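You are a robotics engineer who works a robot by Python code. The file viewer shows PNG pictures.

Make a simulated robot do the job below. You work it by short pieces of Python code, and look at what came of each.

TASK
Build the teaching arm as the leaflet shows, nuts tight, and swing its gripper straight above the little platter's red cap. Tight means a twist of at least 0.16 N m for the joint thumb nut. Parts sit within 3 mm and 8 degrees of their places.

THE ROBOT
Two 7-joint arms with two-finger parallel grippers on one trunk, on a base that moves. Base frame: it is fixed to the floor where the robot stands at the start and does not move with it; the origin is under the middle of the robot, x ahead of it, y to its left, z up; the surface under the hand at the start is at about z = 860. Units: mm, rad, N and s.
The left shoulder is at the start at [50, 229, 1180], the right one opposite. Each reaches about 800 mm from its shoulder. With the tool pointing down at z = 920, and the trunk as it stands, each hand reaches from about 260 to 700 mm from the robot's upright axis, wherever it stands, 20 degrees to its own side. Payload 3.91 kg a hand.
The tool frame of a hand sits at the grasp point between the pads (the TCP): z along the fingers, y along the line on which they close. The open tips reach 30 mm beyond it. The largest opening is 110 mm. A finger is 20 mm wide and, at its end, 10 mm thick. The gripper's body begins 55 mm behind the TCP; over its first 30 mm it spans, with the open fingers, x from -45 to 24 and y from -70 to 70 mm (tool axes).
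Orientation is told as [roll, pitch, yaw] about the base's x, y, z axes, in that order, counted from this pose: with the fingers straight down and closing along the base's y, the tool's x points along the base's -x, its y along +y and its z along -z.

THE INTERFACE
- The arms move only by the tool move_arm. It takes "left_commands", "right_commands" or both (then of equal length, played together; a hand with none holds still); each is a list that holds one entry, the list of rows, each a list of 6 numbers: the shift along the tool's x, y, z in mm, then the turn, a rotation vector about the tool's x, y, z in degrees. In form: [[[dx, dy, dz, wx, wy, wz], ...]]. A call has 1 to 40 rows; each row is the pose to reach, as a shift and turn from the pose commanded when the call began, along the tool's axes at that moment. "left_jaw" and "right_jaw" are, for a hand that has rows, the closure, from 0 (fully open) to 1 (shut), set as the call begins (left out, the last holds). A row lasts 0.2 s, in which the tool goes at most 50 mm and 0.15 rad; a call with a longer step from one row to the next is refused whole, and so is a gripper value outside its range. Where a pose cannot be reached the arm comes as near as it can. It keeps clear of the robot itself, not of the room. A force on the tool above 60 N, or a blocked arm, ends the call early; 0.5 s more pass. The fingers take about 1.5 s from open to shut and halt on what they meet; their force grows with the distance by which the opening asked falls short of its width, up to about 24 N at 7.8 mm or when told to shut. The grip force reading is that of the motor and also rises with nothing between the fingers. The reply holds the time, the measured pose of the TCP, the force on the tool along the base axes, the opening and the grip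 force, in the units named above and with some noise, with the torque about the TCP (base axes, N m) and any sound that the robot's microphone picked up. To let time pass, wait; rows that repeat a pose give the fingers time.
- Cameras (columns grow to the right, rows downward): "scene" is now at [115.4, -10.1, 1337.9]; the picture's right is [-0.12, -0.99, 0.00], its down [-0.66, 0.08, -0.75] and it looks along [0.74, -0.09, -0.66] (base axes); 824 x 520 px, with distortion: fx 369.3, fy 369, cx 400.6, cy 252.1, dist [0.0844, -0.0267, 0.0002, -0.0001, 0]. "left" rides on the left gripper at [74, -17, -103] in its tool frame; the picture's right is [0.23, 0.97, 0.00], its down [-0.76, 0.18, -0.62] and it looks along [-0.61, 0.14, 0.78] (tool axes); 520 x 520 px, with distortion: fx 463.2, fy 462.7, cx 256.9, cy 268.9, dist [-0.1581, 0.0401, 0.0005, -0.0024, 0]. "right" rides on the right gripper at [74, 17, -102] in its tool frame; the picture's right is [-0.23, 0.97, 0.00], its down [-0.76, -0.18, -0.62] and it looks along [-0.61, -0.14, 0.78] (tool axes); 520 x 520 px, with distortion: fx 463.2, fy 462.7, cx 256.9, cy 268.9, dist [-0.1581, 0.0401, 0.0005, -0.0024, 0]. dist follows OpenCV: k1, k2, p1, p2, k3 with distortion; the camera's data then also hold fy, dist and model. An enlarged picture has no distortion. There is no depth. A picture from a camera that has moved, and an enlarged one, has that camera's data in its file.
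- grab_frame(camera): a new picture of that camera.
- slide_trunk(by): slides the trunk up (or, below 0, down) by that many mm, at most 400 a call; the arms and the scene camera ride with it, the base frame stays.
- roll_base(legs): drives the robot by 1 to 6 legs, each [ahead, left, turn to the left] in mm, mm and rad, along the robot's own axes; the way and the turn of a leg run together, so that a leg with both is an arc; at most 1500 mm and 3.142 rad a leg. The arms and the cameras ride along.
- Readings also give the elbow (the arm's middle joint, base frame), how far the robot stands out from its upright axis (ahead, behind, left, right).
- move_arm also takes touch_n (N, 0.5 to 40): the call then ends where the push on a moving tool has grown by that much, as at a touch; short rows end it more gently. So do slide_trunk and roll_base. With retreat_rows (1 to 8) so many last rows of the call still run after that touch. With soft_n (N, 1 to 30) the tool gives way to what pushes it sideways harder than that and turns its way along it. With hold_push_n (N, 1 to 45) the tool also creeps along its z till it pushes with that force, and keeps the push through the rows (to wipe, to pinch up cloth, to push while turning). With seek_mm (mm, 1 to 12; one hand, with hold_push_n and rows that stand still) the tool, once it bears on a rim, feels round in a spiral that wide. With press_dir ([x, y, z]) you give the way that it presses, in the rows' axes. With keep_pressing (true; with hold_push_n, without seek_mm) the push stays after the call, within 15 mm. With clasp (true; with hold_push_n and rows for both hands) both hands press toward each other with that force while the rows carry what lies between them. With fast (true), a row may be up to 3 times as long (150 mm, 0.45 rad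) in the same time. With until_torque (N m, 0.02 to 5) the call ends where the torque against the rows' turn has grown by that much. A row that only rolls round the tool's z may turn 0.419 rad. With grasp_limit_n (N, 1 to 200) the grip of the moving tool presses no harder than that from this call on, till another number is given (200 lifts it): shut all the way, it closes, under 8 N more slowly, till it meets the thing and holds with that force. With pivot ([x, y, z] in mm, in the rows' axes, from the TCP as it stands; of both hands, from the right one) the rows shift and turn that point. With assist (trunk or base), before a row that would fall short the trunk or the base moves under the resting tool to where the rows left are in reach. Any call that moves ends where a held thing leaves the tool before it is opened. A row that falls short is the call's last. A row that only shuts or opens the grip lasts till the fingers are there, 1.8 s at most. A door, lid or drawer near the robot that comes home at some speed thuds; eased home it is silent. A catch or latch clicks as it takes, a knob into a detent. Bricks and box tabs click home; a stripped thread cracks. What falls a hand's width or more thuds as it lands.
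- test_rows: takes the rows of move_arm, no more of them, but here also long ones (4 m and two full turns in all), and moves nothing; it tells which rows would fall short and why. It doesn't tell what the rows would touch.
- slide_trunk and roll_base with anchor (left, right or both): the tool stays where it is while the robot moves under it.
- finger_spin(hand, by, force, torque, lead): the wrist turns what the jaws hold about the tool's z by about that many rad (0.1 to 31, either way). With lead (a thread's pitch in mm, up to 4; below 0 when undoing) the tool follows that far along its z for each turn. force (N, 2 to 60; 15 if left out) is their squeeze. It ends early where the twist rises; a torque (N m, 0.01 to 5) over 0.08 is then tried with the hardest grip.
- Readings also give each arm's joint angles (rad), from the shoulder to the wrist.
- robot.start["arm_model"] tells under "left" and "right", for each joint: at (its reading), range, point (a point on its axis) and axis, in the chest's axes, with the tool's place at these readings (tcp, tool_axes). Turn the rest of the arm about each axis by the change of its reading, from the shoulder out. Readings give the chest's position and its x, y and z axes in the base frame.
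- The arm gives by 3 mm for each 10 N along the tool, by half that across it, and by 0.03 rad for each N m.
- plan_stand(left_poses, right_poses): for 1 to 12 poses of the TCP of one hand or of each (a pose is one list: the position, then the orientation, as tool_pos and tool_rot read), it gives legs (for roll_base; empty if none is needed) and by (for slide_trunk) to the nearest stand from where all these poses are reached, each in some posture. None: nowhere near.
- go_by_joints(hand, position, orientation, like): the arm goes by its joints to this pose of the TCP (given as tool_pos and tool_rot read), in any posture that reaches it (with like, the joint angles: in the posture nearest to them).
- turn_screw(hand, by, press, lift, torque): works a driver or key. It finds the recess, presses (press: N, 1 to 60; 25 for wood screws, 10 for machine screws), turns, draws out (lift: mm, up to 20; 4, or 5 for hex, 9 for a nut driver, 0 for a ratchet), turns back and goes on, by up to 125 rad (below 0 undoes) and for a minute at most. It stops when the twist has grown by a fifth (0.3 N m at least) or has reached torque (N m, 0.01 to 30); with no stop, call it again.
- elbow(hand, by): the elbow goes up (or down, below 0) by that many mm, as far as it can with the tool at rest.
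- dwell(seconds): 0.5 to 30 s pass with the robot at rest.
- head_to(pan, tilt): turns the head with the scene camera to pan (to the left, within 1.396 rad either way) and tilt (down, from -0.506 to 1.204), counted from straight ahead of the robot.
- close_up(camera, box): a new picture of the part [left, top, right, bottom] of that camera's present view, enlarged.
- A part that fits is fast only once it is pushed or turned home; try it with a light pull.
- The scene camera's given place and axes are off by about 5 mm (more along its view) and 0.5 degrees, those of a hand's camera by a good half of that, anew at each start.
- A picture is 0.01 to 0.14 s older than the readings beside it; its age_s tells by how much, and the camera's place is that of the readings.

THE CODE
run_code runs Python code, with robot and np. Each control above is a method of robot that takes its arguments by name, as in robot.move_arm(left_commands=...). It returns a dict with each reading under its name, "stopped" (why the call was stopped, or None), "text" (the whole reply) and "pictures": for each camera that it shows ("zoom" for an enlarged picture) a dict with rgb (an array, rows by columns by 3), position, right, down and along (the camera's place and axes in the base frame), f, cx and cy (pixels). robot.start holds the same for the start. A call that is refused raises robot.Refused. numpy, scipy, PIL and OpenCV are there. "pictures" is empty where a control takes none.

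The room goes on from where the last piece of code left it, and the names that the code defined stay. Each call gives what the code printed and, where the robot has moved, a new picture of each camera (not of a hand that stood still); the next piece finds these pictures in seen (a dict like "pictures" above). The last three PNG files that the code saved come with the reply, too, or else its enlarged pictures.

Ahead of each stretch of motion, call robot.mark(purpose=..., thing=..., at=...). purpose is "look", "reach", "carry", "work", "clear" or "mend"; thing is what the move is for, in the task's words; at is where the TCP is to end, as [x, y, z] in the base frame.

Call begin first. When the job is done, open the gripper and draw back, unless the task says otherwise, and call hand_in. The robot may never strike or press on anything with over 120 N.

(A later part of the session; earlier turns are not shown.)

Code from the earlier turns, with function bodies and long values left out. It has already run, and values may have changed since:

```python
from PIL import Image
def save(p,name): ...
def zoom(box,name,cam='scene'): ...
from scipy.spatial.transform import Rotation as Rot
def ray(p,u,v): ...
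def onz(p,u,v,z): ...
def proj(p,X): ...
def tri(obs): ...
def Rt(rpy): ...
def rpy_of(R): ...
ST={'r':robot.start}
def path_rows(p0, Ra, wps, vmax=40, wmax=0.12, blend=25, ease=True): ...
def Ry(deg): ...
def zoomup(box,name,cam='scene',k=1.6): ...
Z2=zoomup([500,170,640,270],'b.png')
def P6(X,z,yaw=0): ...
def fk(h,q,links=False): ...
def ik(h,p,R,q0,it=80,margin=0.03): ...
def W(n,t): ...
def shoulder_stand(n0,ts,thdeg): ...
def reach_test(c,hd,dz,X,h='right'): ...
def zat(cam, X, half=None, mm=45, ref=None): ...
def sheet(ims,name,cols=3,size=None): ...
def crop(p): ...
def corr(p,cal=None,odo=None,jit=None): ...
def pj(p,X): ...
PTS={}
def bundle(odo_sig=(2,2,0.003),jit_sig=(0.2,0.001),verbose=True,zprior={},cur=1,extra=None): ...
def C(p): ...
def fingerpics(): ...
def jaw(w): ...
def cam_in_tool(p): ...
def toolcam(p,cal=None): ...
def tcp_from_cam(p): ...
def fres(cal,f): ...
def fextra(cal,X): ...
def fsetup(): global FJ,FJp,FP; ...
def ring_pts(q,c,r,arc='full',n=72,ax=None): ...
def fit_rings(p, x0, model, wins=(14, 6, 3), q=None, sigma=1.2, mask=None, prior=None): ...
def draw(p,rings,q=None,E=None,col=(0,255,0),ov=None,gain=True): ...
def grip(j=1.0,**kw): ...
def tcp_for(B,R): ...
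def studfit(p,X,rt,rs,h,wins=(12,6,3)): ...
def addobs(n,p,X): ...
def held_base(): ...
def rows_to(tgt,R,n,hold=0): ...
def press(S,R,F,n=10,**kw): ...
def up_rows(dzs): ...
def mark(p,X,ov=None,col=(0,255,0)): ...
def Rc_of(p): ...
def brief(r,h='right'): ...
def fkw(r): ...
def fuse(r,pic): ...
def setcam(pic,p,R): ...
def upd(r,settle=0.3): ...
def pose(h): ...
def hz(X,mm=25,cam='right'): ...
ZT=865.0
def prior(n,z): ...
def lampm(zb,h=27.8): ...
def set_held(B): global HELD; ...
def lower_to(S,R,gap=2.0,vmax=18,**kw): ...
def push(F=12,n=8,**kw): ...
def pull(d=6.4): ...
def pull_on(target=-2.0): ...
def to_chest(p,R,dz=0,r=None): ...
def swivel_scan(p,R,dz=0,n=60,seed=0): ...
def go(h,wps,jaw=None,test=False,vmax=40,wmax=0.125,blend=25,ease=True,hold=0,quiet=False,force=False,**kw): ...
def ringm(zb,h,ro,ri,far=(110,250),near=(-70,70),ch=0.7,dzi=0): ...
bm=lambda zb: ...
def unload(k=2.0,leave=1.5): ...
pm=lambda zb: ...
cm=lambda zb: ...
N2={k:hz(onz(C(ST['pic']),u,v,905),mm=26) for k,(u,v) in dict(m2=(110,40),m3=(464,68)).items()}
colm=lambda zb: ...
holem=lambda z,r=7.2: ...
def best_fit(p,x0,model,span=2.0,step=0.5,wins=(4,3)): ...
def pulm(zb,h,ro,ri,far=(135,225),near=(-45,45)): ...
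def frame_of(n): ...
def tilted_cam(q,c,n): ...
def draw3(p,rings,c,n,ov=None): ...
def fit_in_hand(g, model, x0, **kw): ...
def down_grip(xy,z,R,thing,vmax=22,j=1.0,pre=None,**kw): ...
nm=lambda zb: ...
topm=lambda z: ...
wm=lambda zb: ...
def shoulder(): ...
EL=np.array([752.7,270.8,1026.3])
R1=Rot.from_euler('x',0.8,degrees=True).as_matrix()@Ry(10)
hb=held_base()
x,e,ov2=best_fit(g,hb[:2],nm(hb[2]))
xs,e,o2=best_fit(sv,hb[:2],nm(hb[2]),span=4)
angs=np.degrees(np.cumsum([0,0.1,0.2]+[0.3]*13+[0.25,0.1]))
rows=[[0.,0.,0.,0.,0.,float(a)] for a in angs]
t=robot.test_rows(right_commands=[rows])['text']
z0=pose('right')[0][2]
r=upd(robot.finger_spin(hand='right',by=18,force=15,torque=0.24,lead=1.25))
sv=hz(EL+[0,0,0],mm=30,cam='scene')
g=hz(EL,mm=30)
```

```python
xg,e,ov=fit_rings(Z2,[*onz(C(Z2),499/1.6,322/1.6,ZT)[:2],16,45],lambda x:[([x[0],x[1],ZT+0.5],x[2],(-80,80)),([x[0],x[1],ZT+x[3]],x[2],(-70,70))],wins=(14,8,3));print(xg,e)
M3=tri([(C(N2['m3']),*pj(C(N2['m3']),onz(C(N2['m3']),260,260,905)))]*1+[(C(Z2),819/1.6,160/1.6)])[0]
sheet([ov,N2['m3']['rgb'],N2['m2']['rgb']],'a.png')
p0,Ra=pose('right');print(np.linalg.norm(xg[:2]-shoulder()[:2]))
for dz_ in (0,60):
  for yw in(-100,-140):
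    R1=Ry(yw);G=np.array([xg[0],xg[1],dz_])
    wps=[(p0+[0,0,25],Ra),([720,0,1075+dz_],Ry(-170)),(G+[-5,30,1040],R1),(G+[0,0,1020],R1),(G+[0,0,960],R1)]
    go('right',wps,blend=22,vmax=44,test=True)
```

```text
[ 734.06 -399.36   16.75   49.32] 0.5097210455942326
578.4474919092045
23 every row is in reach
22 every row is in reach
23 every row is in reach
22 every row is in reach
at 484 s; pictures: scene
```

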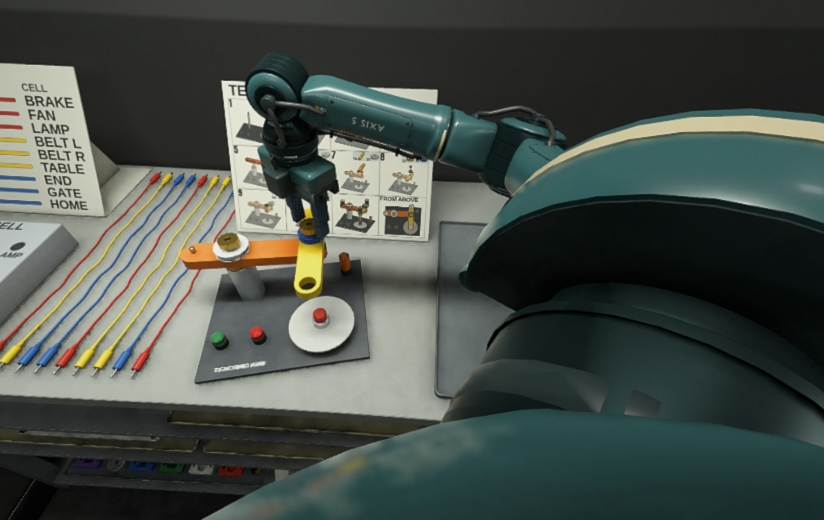

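```python
R1=Ry(-130);G=np.array([xg[0],xg[1],0])
wps=[(p0+[0,0,28],Ra),([720,0,1078],Ry(-170)),(G+[-5,35,1048],R1),(G+[0,0,1028],R1)]
robot.mark(purpose='reach',thing='little gripper',at=[xg[0],xg[1],975])
r=go('right',wps,blend=14,vmax=44,hold=1,jaw=jaw(52));print(r['right_joint angles'],r['chest position'])
g=hz(G+[0,0,920],mm=40)
sv=hz([720,272,1010],mm=75,cam='scene')
sheet([Image.fromarray(g['rgb']).resize((780,780)),sv['rgb']],'a.png')
```

```text
t 488.9 pos [ 729.51 -397.74 1027.66] (read [728.4, -399.2, 1027.3] ) rpy° [  -0.23   -0.02 -130.17] F [-0.4, 0.4, -0.4] mean None T [0.01, -0.01, 0.01] w 52.0 g 0.0
[1.237, 1.955, -1.918, 0.775, -0.984, 1.23, -1.44] [180.5, 186.7, 1281.7]
at 489 s; pictures: scene, right, a.png
```

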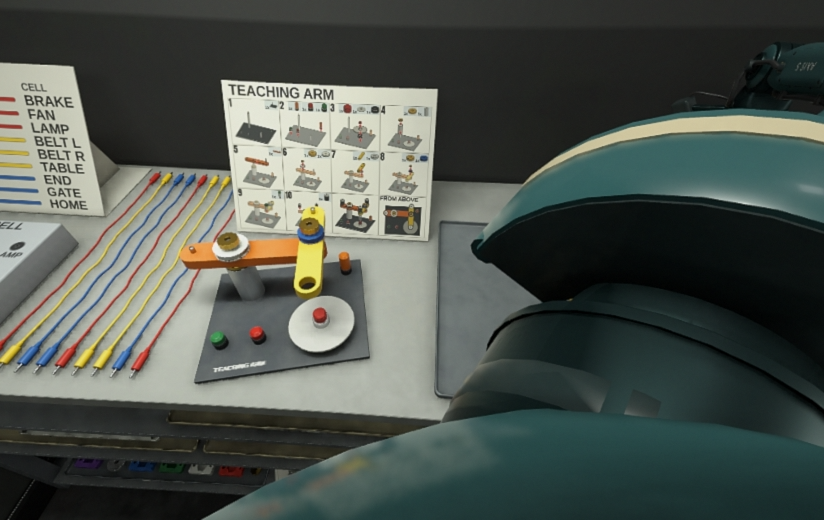

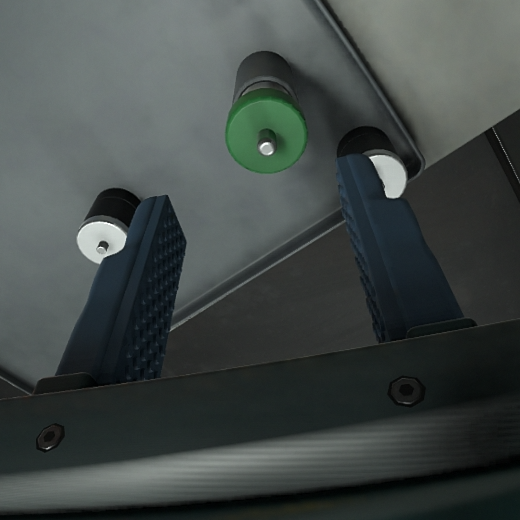

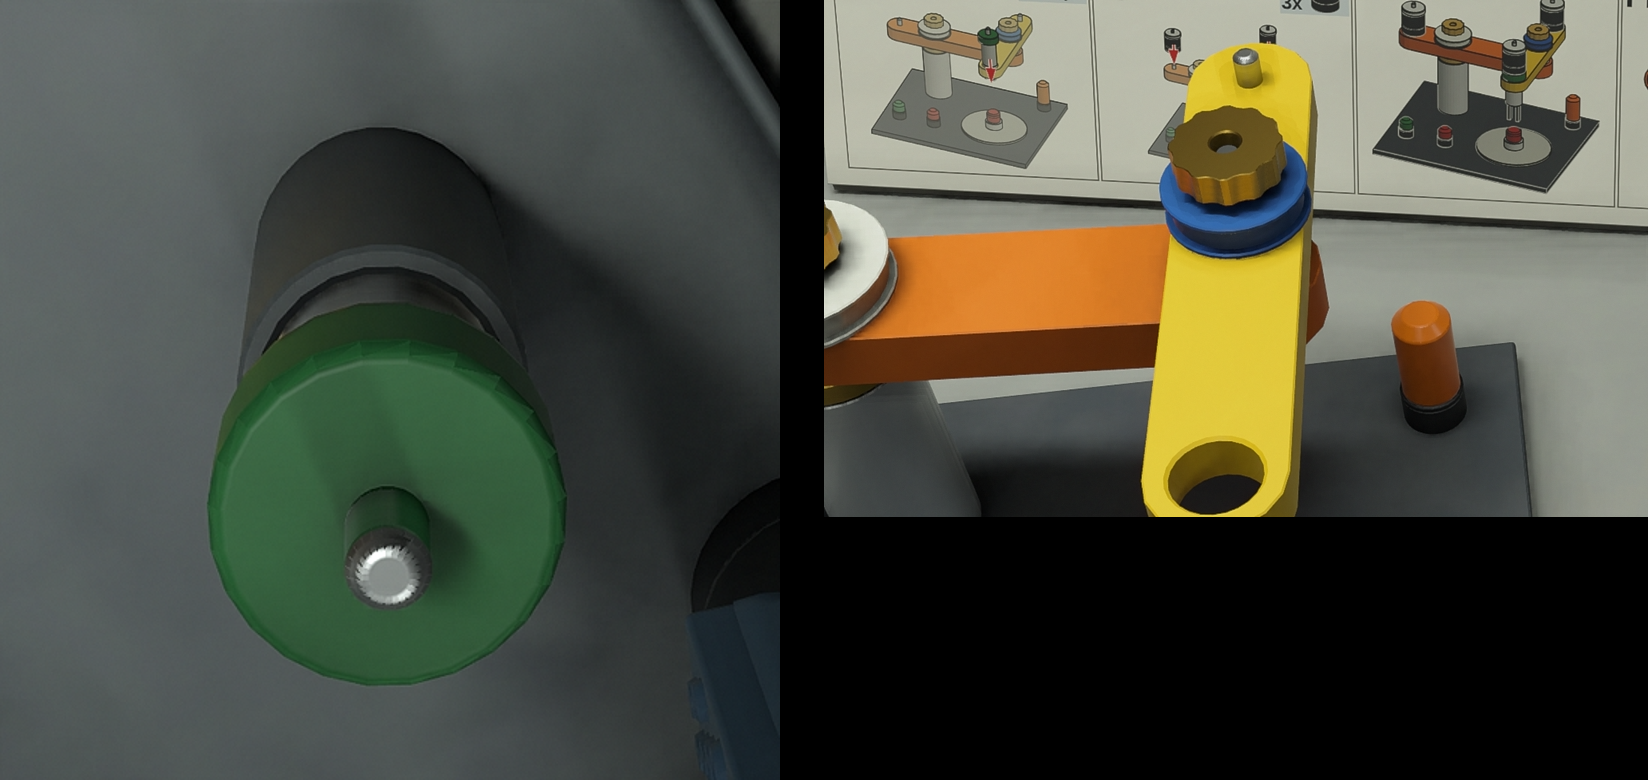

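```python
xb,e,o1=fit_rings(g,[*onz(C(g),380/1.5,245/1.5,ZT)[:2],16.3],lambda x:[([x[0],x[1],ZT+0.4],x[2],(-80,80))],wins=(14,8,3));print('base',xb,e)
o,d=ray(C(g),387/1.5,505/1.5);t=((xb[:2]-o[:2])@d[:2])/(d[:2]@d[:2]);T=o+t*d;print('collar top',T)
m=lambda x:[([x[0],x[1],T[2]-1.2],x[2],(60,300)),([x[0],x[1],T[2]],x[3],(-80,80)),([x[0],x[1],x[4]],x[2],(-50,50)),([x[0],x[1],x[5]],2.1,'full')]
xg,e,o2=fit_rings(g,[T[0],T[1],17,4,T[2]-13,T[2]+10.5],m,wins=(14,8,3));print(xg,e)
xs_,e,o3=fit_rings(g,[ZT+49],lambda x:[([xb[0],xb[1],x[0]],xb[2],(-45,45))],wins=(14,8,3));print('tube top',xs_,e)
sheet([o1,o2,o3],'a.png')
```

```text
base [ 733.05 -399.55   15.6 ] 0.0863898894887947
collar top [ 733.17 -399.71  943.97]
[ 731.41 -400.95   17.34    4.11  921.2   953.67] 0.5345526031358947
tube top [922.66] 1.223816947569382
at 489 s; pictures: a.png
```

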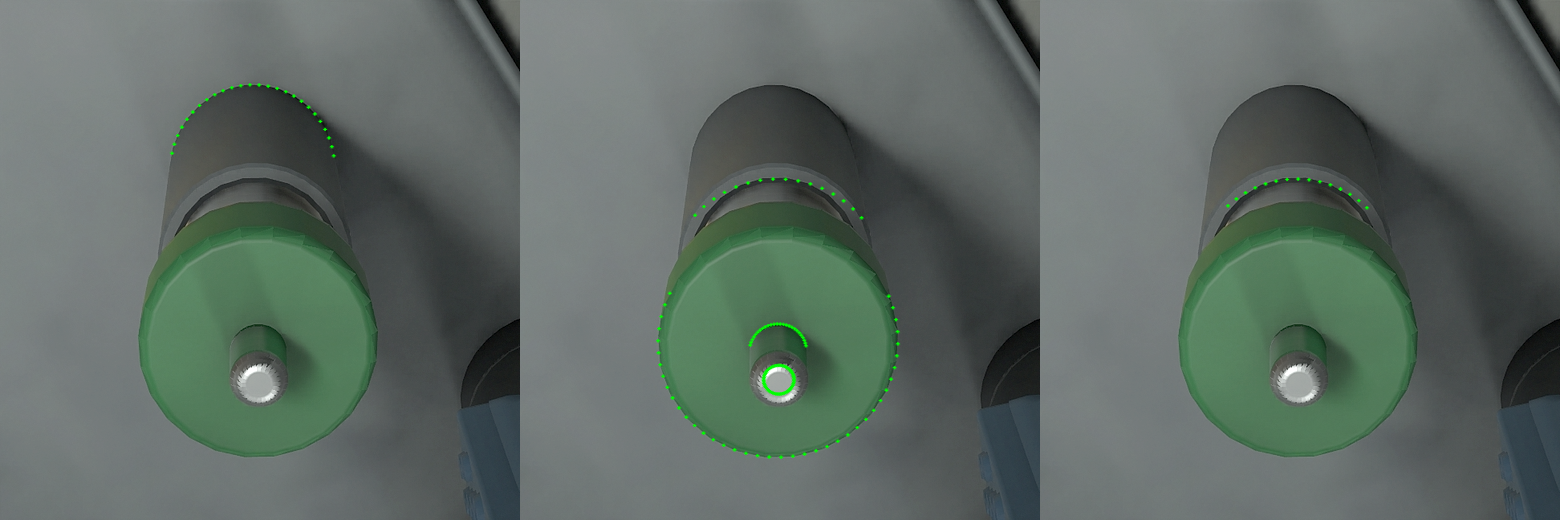

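```python
m=lambda x:[([xb[0],xb[1],x[0]-1.2],x[1],(60,300)),([xb[0],xb[1],x[0]],x[2],(-80,80)),([xb[0],xb[1],x[3]],x[1],(-50,50)),([xb[0],xb[1],x[4]],2.1,'full')]
o,d=ray(C(g),258,202);ts=np.linspace(150,260,2000);P=o+ts[:,None]*d;k=np.argmin(abs(np.linalg.norm(P[:,:2]-xb[:2],axis=1)-16.9)+ts*0.002);print(P[k])
xg,e,o2=fit_rings(g,[949.5,16.9,4,P[k][2],960],m,wins=(6,3));print(xg,e)
sheet([o2],'a.png',size=780)
```

```text
[ 746.7  -389.6   938.03]
[949.18  16.83   4.01 937.57 961.04] 0.5169114463772804
at 489 s; pictures: a.png
```

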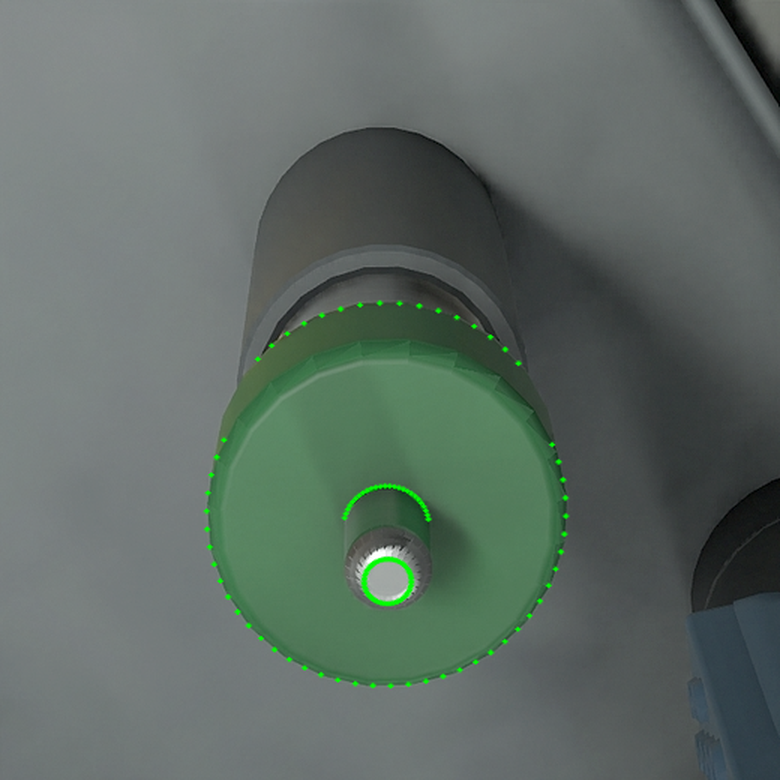

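```python
zoomup([334,196,380,238],'a.png',k=1.5)
zoomup([238,196,335,236],'b.png',k=1.5)
```

```text
at 489 s; pictures: a.png, b.png
```

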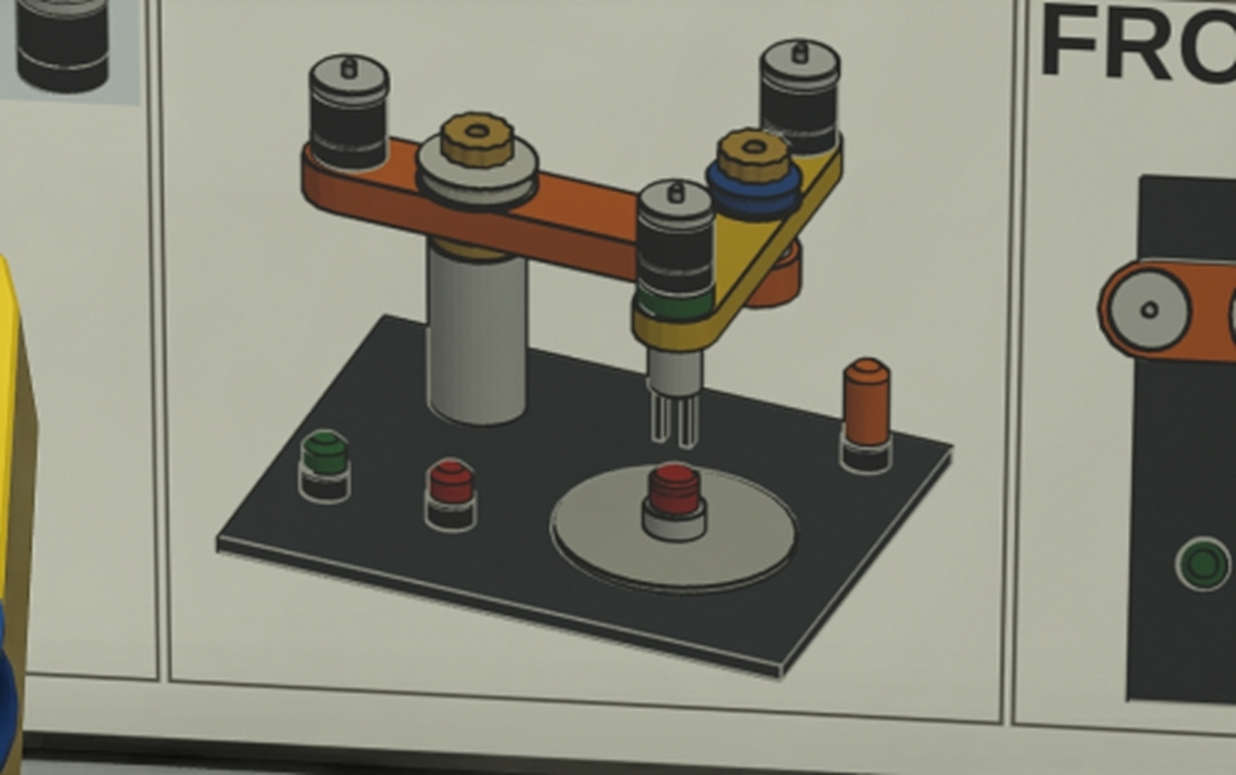

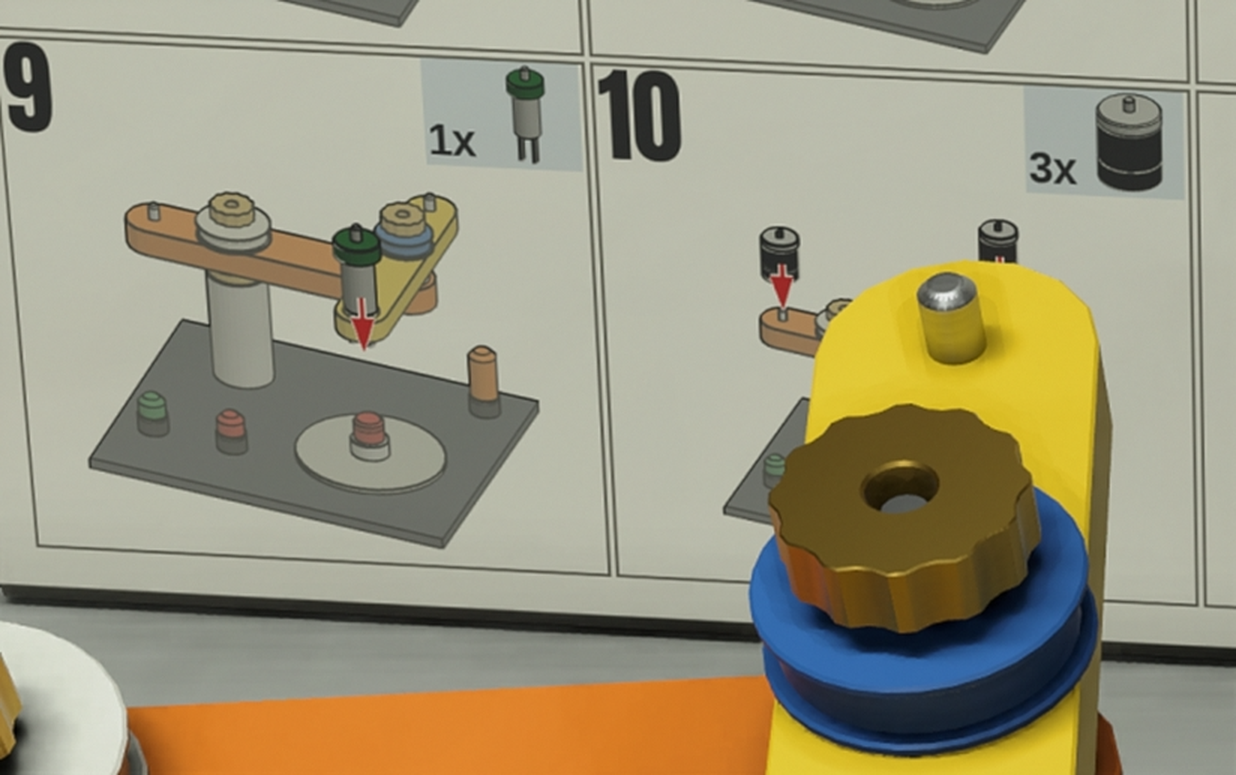

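```python
sv=hz([650,279,1003],mm=35,cam='scene')
xa,e,oa=best_fit(sv,[650,279],holem(1002.5,13.15),span=6);print('big hole',xa,e)
gm=lambda zc:(lambda x:[([x[0],x[1],zc+11.6-1.2],16.83,(135,225)),([x[0],x[1],zc+11.6],4,(-80,80)),([x[0],x[1],zc],16.83,(-45,45)),([x[0],x[1],zc+23.4],2.1,'full')])
ZG=937.6
down_grip(xb,ZG+31.5,R1,'little gripper',vmax=20)
g=hz([xb[0],xb[1],945],mm=26)
x,e,ov1=best_fit(g,xb[:2],gm(ZG),span=3);print(x,e);set_held([*x,ZG])
R1=Ry(-90);p0,Ra=pose('right')
hov=tcp_for([*xa,1002.5+72.6+16],R1)
robot.mark(purpose='carry',thing='little gripper',at=tcp_for([*xa,1002.5],R1).tolist())
r=go('right',[(p0+[0,0,62],Ra)],vmax=5,touch_n=5,quiet=True);brief(r)
assert not r['stopped']
p0,Ra=pose('right')
wps=[(p0+[0,0,25],Ra),([680,-50,1115],Ry(-108)),([hov[0],hov[1]-50,hov[2]+12],Ry(-92)),(hov,R1)]
r=go('right',wps,blend=25,vmax=42,hold=1);hb=held_base();print(r['right_joint angles'],hb)
g=hz(hb+[0,0,-25],mm=45);x,e,ov2=best_fit(g,hb[:2],gm(hb[2]));print(x,e)
sv=hz(hb+[0,0,-55],mm=45,cam='scene')
sheet([oa[:,152:672],ov2,draw(sv,[(hb-[0,0,72.6],12,'full'),([*xa,1002.5],13.15,'full')])[:,152:672]],'a.png')
```

```text
big hole [648.23 278.42] 0.6311806924550416
t 491.0 pos [ 734.86 -400.11  970.4 ] (read [734.4, -400.3, 969.7] ) rpy° [   0.03   -0.2  -130.15] F [0.3, 0.3, -0.2] mean [0.05, -0.17, 0.32] T [-0.01, -0.03, -0.01] w 32.8 g 24.3
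[ 734.9  -400.24] 1.518853655186763
held [ 0.04  0.1  32.8 ]
t 494.5 pos [ 733.44 -401.41 1031.77] (read [733.0, -401.7, 1031.3] ) rpy° [   0.06   -0.08 -130.2 ] F [0.8, 1.3, -1.0] mean None T [0.01, 0.03, 0.05] w 32.8 g 23.6
t 498.8 pos [ 647.25  279.66 1121.81] (read [647.1, 279.6, 1121.6] ) rpy° [  0.29  -0.01 -89.99] F [-0.6, 0.3, -1.8] mean None T [0.02, -0.01, -0.04] w 32.8 g 23.7
[1.237, 0.976, -1.066, 2.021, -1.649, 1.852, 0.152] [ 647.52  279.69 1089.01]
[647.29 279.72] 0.9793757453572304
at 499 s; pictures: scene, right, a.png
```

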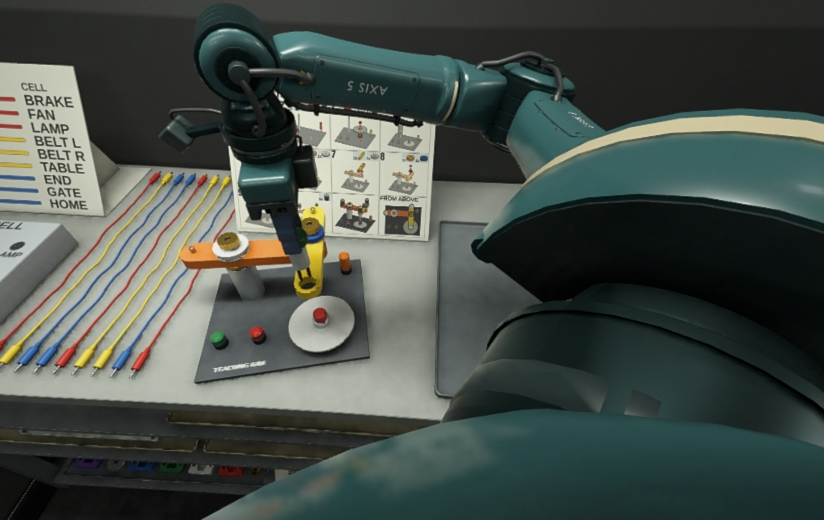

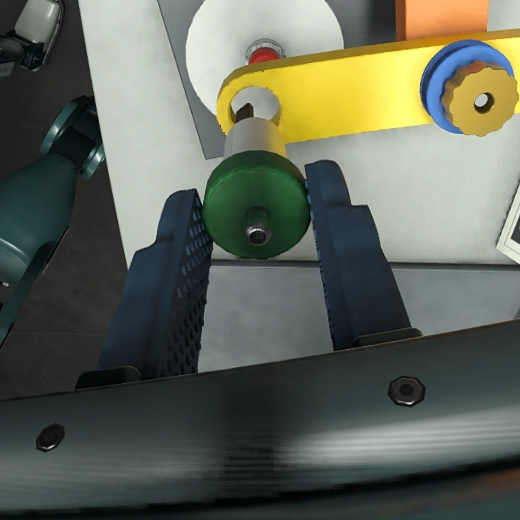

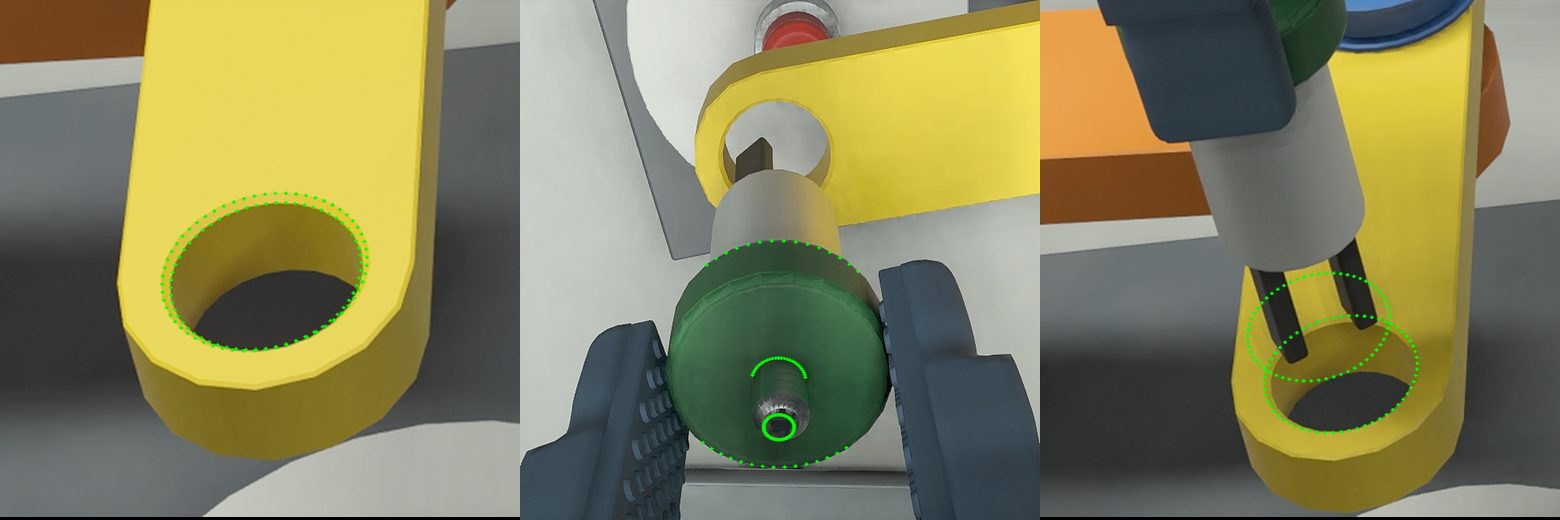

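```python
zg=hz([*xa,1003],mm=22)
xh,e,o1=best_fit(zg,xa,lambda x:[([x[0],x[1],1002.5],13.15,(-110,110)),([x[0],x[1],1001.6],12.25,(-110,110))],span=4);print('hole by hand',xh,e)
sv2=hz([*xa,1003],mm=35,cam='scene')
XA,res=tri([(C(zg),*pj(C(zg),[*xh,1002.5])),(C(sv2),*pj(C(sv2),[*xa,1002.5]))]);print(XA,res)
# body bottom ring: same axis, unknown height
gb=hz(hb-[0,0,45],mm=22);sb=hz(hb-[0,0,52],mm=28,cam='scene')
o,d=ray(C(g),775-520,170);ts=np.linspace(150,260,2000);P=o+ts[:,None]*d;k=np.argmin(abs(np.linalg.norm(P[:,:2]-x,axis=1)-12)+ts*0.003);zb=P[k][2];print('body bottom',zb)
xb1,e,o2=best_fit(gb,x,lambda x:[([x[0],x[1],zb],12,(-80,80))],span=3);print(xb1,e)
xb2,e,o3=best_fit(sb,x,lambda x:[([x[0],x[1],zb],12,(-80,80))],span=4);print(xb2,e)
XB,res=tri([(C(gb),*pj(C(gb),[*xb1,zb])),(C(sb),*pj(C(sb),[*xb2,zb]))]);print(XB,res)
o,d=ray(C(sv),1331-1040+152,339);t=((XB[:2]-o[:2])@d[:2])/(d[:2]@d[:2]);zt=(o+t*d)[2];print('tips',o+t*d)
a=onz(C(sv),1296-1040+152,356,zt);b=onz(C(sv),1366-1040+152,322,zt);pa=np.degrees(np.arctan2(*(b-a)[1::-1]));print(a,b,pa)
sheet([o1,o2,o3[:,152:672]],'a.png')
```

```text
hole by hand [646.9  278.09] 1.0932540345694037
[ 647.08  278.34 1003.71] [0.18, 0.18]
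body bottom 1047.6583486994211
[646.87 279.93] 0.583613492500394
[644.56 278.28] 0.24314180152477216
[ 646.68  278.84 1045.31] [0.11, 0.11]
tips [ 646.83  278.12 1013.35]
[ 644.02  284.01 1013.35] [ 649.68  272.16 1013.35] -64.47648615414523
at 499 s; pictures: a.png
```

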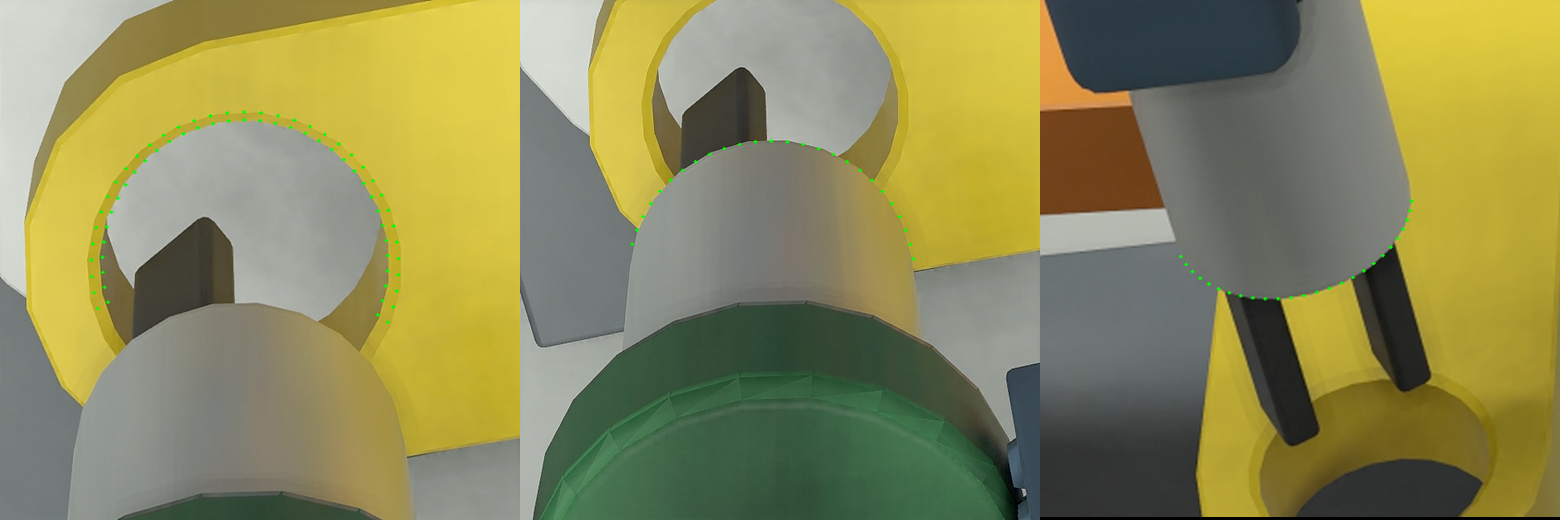

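```python
set_held([XB[0],XB[1],1087.5])
R2=Rot.from_euler('x',0.6,degrees=True).as_matrix()@Ry(-119.7)
robot.mark(purpose='work',thing='little gripper',at=tcp_for(XA,R2).tolist())
r=go('right',[(tcp_for(XA+[0,-0.5,54],R2),R2)],vmax=8,wmax=0.1);print(held_base())
r=go('right',[(tcp_for(XA+[0,-0.4,46],R2),R2),(tcp_for(XA+[0,0,5],R2),R2)],vmax=4.5,touch_n=5,blend=3);print(held_base())
if not r['stopped']: r=push(5,6)
hb=held_base();sv=hz([648,278,975],mm=65,cam='scene');g=hz(hb+[0,0,8],mm=32)
sheet([g['rgb'],crop(sv)],'a.png')
```

```text
held [-0.82 -0.74 34.31]
t 500.9 pos [ 646.26  277.33 1092.35] (read [645.7, 275.9, 1091.5] ) rpy° [  -0.25    0.4  -119.31] F [0.8, 0.4, -1.5] mean None T [0.02, 0.01, 0.01] w 32.8 g 23.9
[ 645.2   277.27 1058.03]
t 504.1 pos [ 649.03  277.98 1042.93] (read [649.2, 277.3, 1043.6] ) rpy° [  -0.31    0.54 -119.81] F [0.2, 0.6, -0.7] mean None T [0.03, 0.01, -0.04] w 32.8 g 24.0
[ 647.98  278.01 1008.62]
t 505.5 pos [ 648.5   278.01 1034.2 ] (read [648.4, 278.0, 1034.7] ) rpy° [  -0.25    0.55 -119.81] F [-1.0, -1.2, 3.0] mean [-0.62, -0.29, 0.45] T [-0.01, -0.03, 0.0] w 32.8 g 23.8
part base [647.49 278.03 999.89]
at 506 s; pictures: scene, right, a.png
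```

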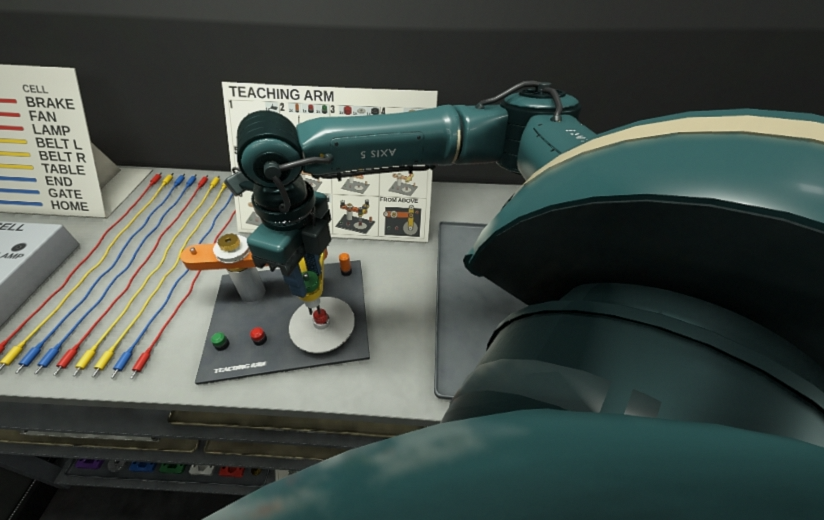

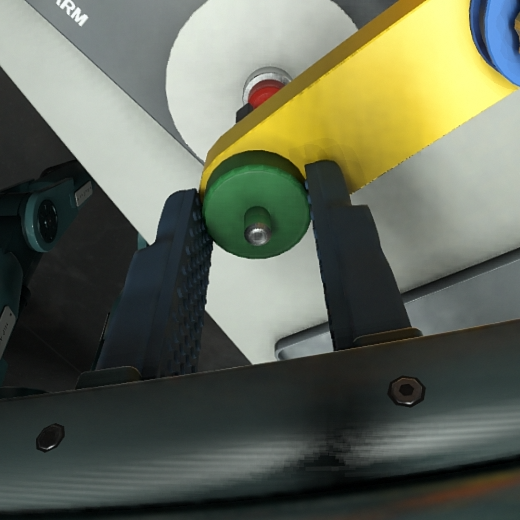

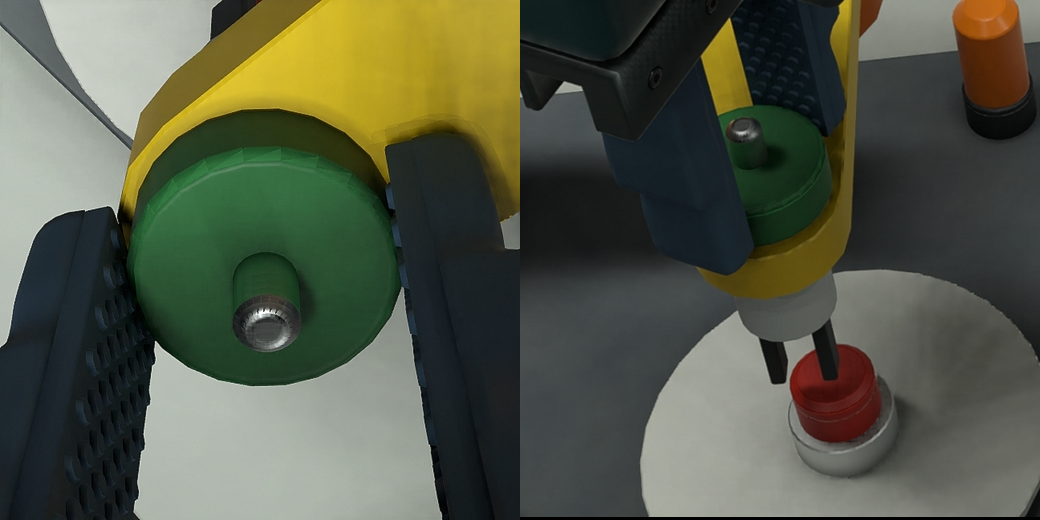

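```python
r=push(11,6)
hb=held_base();sv=hz([690,278,975],mm=90,cam='scene')
sheet([sv['rgb']],'a.png')
```

```text
t 506.9 pos [ 647.9   278.56 1032.21] (read [647.5, 278.9, 1032.8] ) rpy° [  -0.17    0.79 -119.89] F [-1.0, -1.2, 7.9] mean [-1.51, -1.29, 7.16] T [-0.06, -0.08, -0.01] w 32.8 g 25.0
part base [646.99 278.68 997.89]
at 507 s; pictures: scene, right, a.png
```

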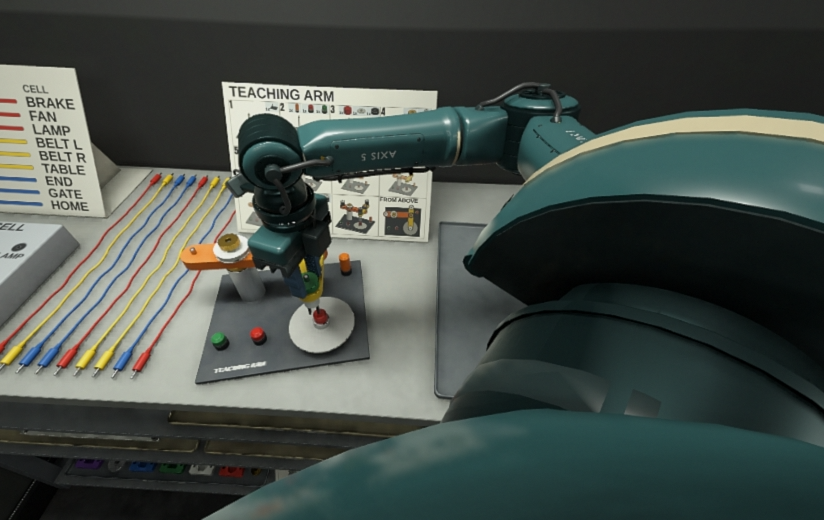

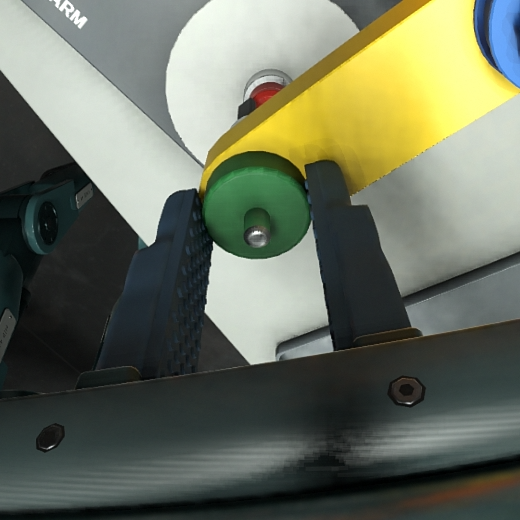

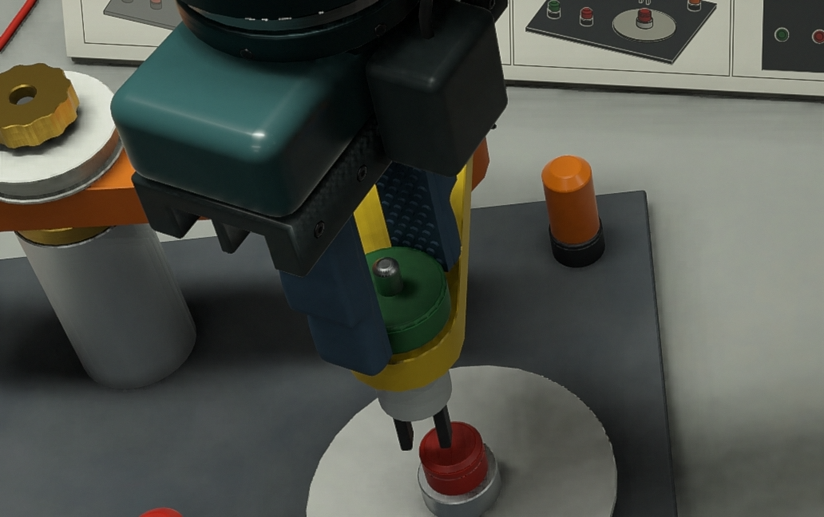

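```python
r=push(15,6)
sv=hz([648,278,975],mm=65,cam='scene');sheet([crop(sv)],'a.png')
```

```text
t 508.5 pos [ 648.05  278.84 1028.87] (read [647.6, 278.5, 1028.6] ) rpy° [  -0.09    0.84 -119.96] F [-0.7, -1.0, 13.3] mean [-2.0, -1.2, 11.39] T [-0.07, -0.16, -0.05] w 33.1 g 24.0
part base [647.2  278.96 994.55]
at 508 s; pictures: scene, a.png
```

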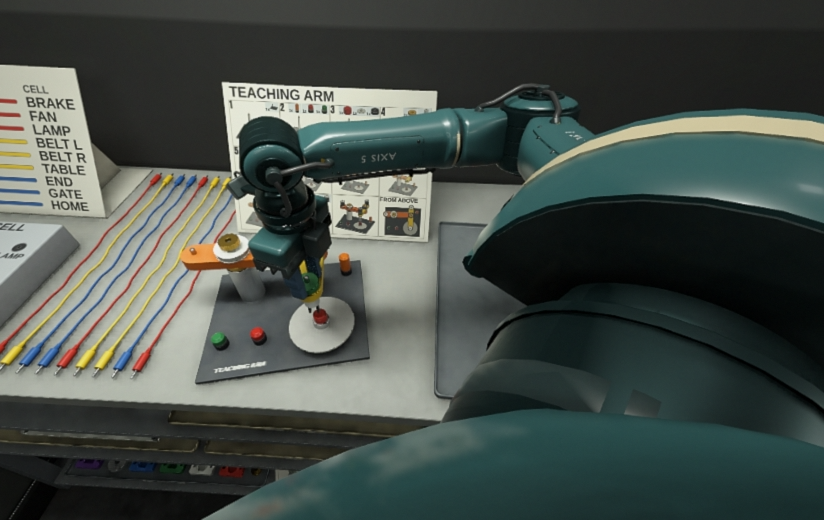

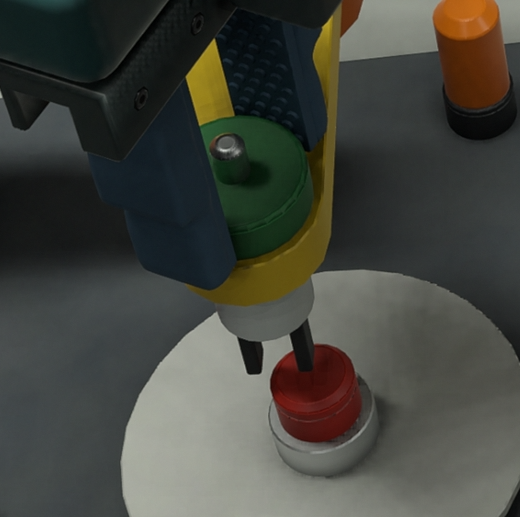

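```python
robot.mark(purpose='clear',thing='little gripper',at=[648,278,1085])
r=upd(robot.move_arm(right_commands=[up_rows([5,10,13.5,13.5])]));brief(r);print(held_base())
r=grip(jaw(54))
B=PTS['m2'];print(B)
p0,Ra=pose('right');R1=Ry(-115)
wps=[(p0+[0,0,42],Ra),([640,150,1078],Ry(-119)),([B[0]+5,B[1]+45,1000],R1),([B[0],B[1],962],R1)]
robot.mark(purpose='reach',thing='motor',at=[B[0],B[1],905])
r=go('right',wps,blend=22,vmax=44,hold=1);print(r['right_joint angles'])
g=hz(B-[0,0,22],mm=32)
def motm(zb,h,r_,hp,far=(110,250),near=(-60,60)):
    return lambda x:[([x[0],x[1],zb+h-1.3],r_,far),([x[0],x[1],zb+h],3.0,(-80,80)),([x[0],x[1],zb+hp],2.2,'full'),([x[0],x[1],zb+0.7],r_,near)]
sv=hz([700,278,985],mm=95,cam='scene')
sheet([Image.fromarray(draw(g,motm(ZT,39,17,45)(B))).resize((780,780)),sv['rgb']],'a.png')
```

```text
t 509.4 pos [ 648.35  278.06 1034.58] (read [648.2, 277.8, 1035.3] ) rpy° [  -0.51    0.5  -119.83] F [0.5, 0.2, -1.2] mean None T [-0.01, -0.01, -0.05] w 33.1 g 24.6
[ 647.18  278.13 1000.27]
t 510.1 pos [ 648.4   278.02 1034.82] (read [648.2, 277.7, 1035.5] ) rpy° [  -0.51    0.5  -119.83] F [-1.0, 0.0, 0.7] mean [0.2, 0.08, 0.04] T [0.01, -0.01, -0.01] w 54.0 g 0.0
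[ 608.01 -371.77  910.04]
t 514.3 pos [ 608.72 -370.62  963.  ] (read [608.9, -371.2, 962.9] ) rpy° [  -0.21    0.18 -115.15] F [-0.5, 0.3, 0.5] mean None T [0.01, 0.0, -0.03] w 54.0 g 0.1
[1.361, 2.332, -2.077, 1.342, -1.227, 0.983, -1.529]
at 514 s; pictures: scene, right, a.png
```

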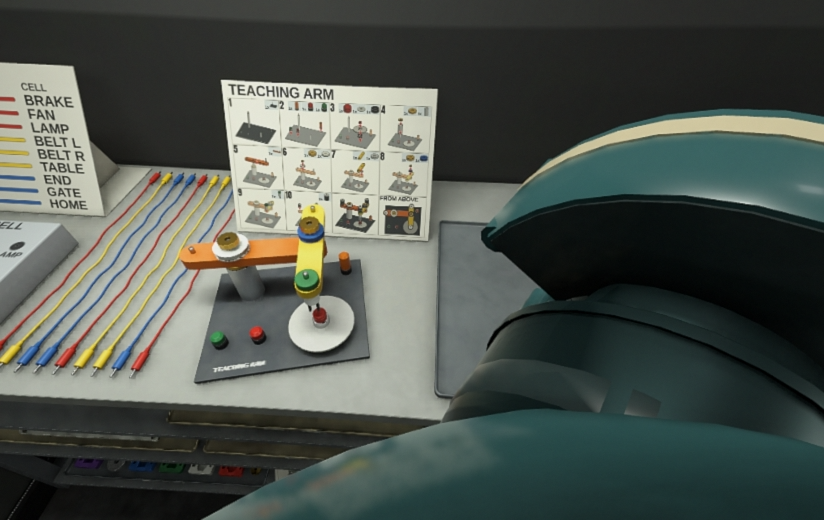

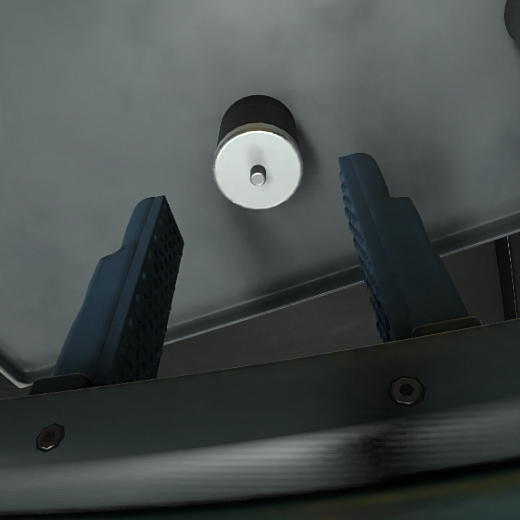

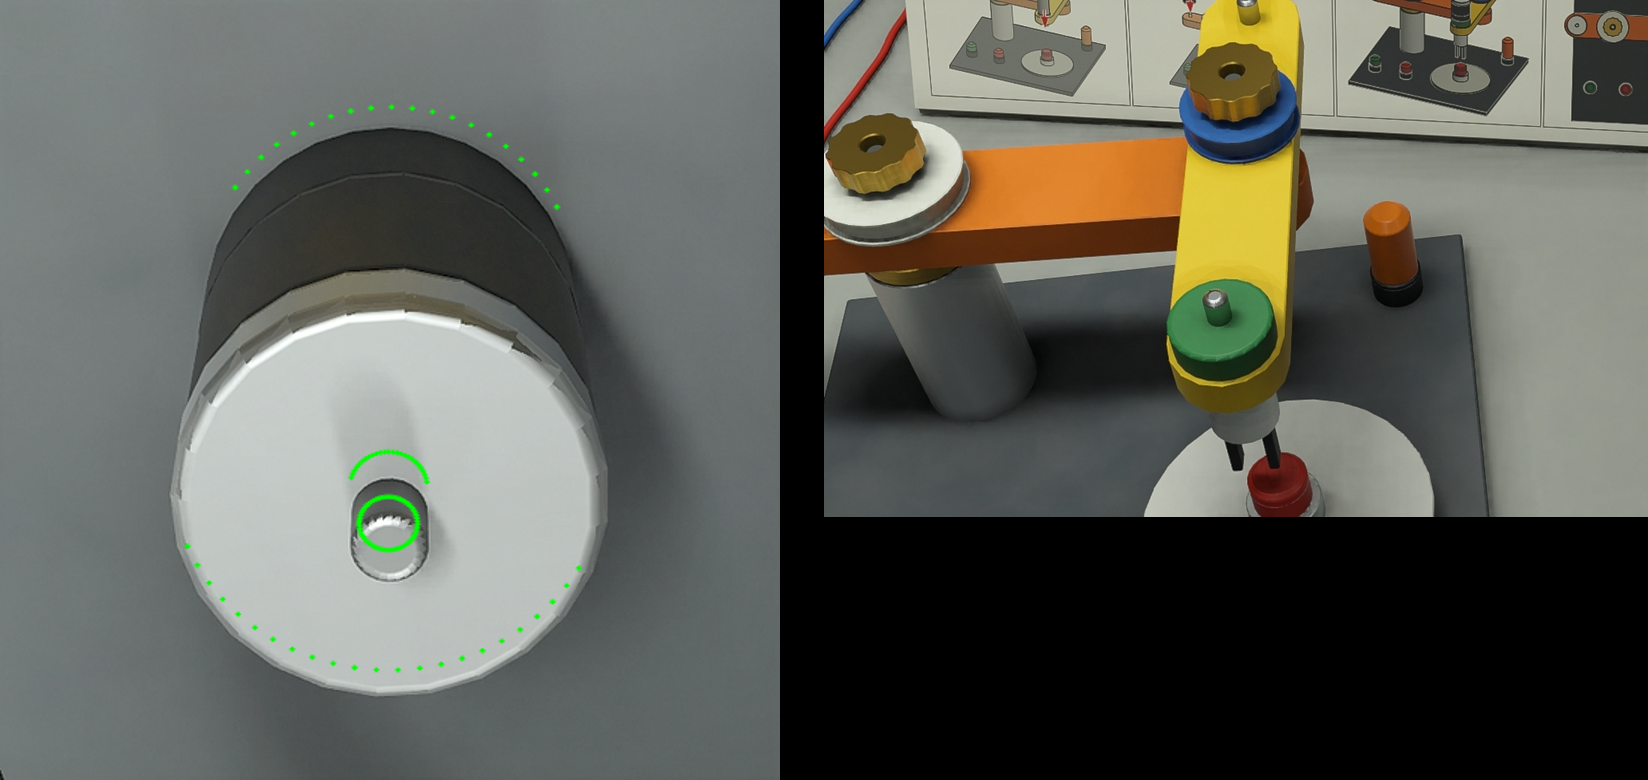

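```python
x,e,ov=best_fit(g,B[:2],motm(ZT,39,17,45),span=4);print(x,e)
xm,e,ov=fit_rings(g,[x[0],x[1],39,17,45],lambda x:motm(ZT,x[2],x[3],x[4])(x),wins=(8,4,3));print(xm,e)
mm_=lambda zb:motm(zb,xm[2],xm[3],xm[4],far=(140,220),near=(-45,45))
YT=np.array([807.3,266.6,1016.5])
sv=hz(YT,mm=30,cam='scene');xp,e,o3=best_fit(sv,YT[:2],lambda x:[([x[0],x[1],YT[2]],2.1,'full'),([x[0],x[1],YT[2]-2],4,'full'),([x[0],x[1],YT[2]-10.6],4,(-80,80))],span=5);print('tail pin by scene',xp,e)
down_grip(xm,ZT+42,R1,'motor',vmax=20)
g=hz([xm[0],xm[1],ZT+22],mm=34)
x,e,ov1=best_fit(g,xm[:2],mm_(ZT),span=3);print(x,e);set_held([*x,ZT])
R1=Ry(-125);p0,Ra=pose('right')
hov=tcp_for(YT+[0,0,48],R1)
robot.mark(purpose='carry',thing='motor',at=tcp_for(YT-[0,0,10.5],R1).tolist())
wps=[(p0+[0,0,80],Ra),([740,0,1095],Ry(-120)),([hov[0]-12,hov[1]-50,hov[2]+10],R1),(hov,R1)]
r=go('right',wps,blend=35,vmax=42,hold=1);hb=held_base();print(r['right_joint angles'],hb)
g=hz(hb+[0,0,20],mm=34);x,e,ov2=best_fit(g,hb[:2],mm_(hb[2]));print(x,e)
pinm=lambda z:(lambda x:[([x[0],x[1],z],2.1,'full'),([x[0],x[1],z-2],4,(100,260)),([x[0],x[1],z-10.6],4,(-80,80))])
zg=hz(YT,mm=16);x2,e2,o2=best_fit(zg,YT[:2],pinm(YT[2]),span=5);print('pin',x2,e2)
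print(tri([(C(zg),*pj(C(zg),[*x2,YT[2]])),(C(sv),*pj(C(sv),[*xp,YT[2]]))]))
sheet([ov,ov2,o2,o3[:,152:672]],'a.png',cols=2)
```

```text
[ 606.62 -373.42] 1.5288844049333181
[ 607.   -373.03   40.24   16.86   45.39] 0.602918697494514
tail pin by scene [807.31 267.68] 0.9345276797778195
t 516.4 pos [ 606.11 -372.76  907.36] (read [606.0, -373.2, 907.7] ) rpy° [   0.25   -0.09 -114.71] F [0.4, -0.1, 0.0] mean [0.13, -0.11, -0.06] T [0.01, -0.05, -0.04] w 33.8 g 24.1
[ 606.53 -372.08] 0.5526080983945503
held [ 0.87 -0.08 42.36]
t 521.1 pos [ 809.33  263.14 1105.9 ] (read [809.3, 262.7, 1106.9] ) rpy° [   0.25    0.09 -125.26] F [0.3, -0.3, -0.6] mean None T [-0.03, 0.0, 0.03] w 33.6 g 23.9
[1.199, 0.918, -0.962, 1.435, -1.848, 1.838, 0.192] [ 809.95  263.84 1063.54]
[809.97 263.71] 0.5346631432753972
pin [807.37 267.84] 1.088286729206712
(array([ 807.36,  267.75, 1016.44]), [0.07, 0.07])
at 521 s; pictures: scene, right, a.png
```

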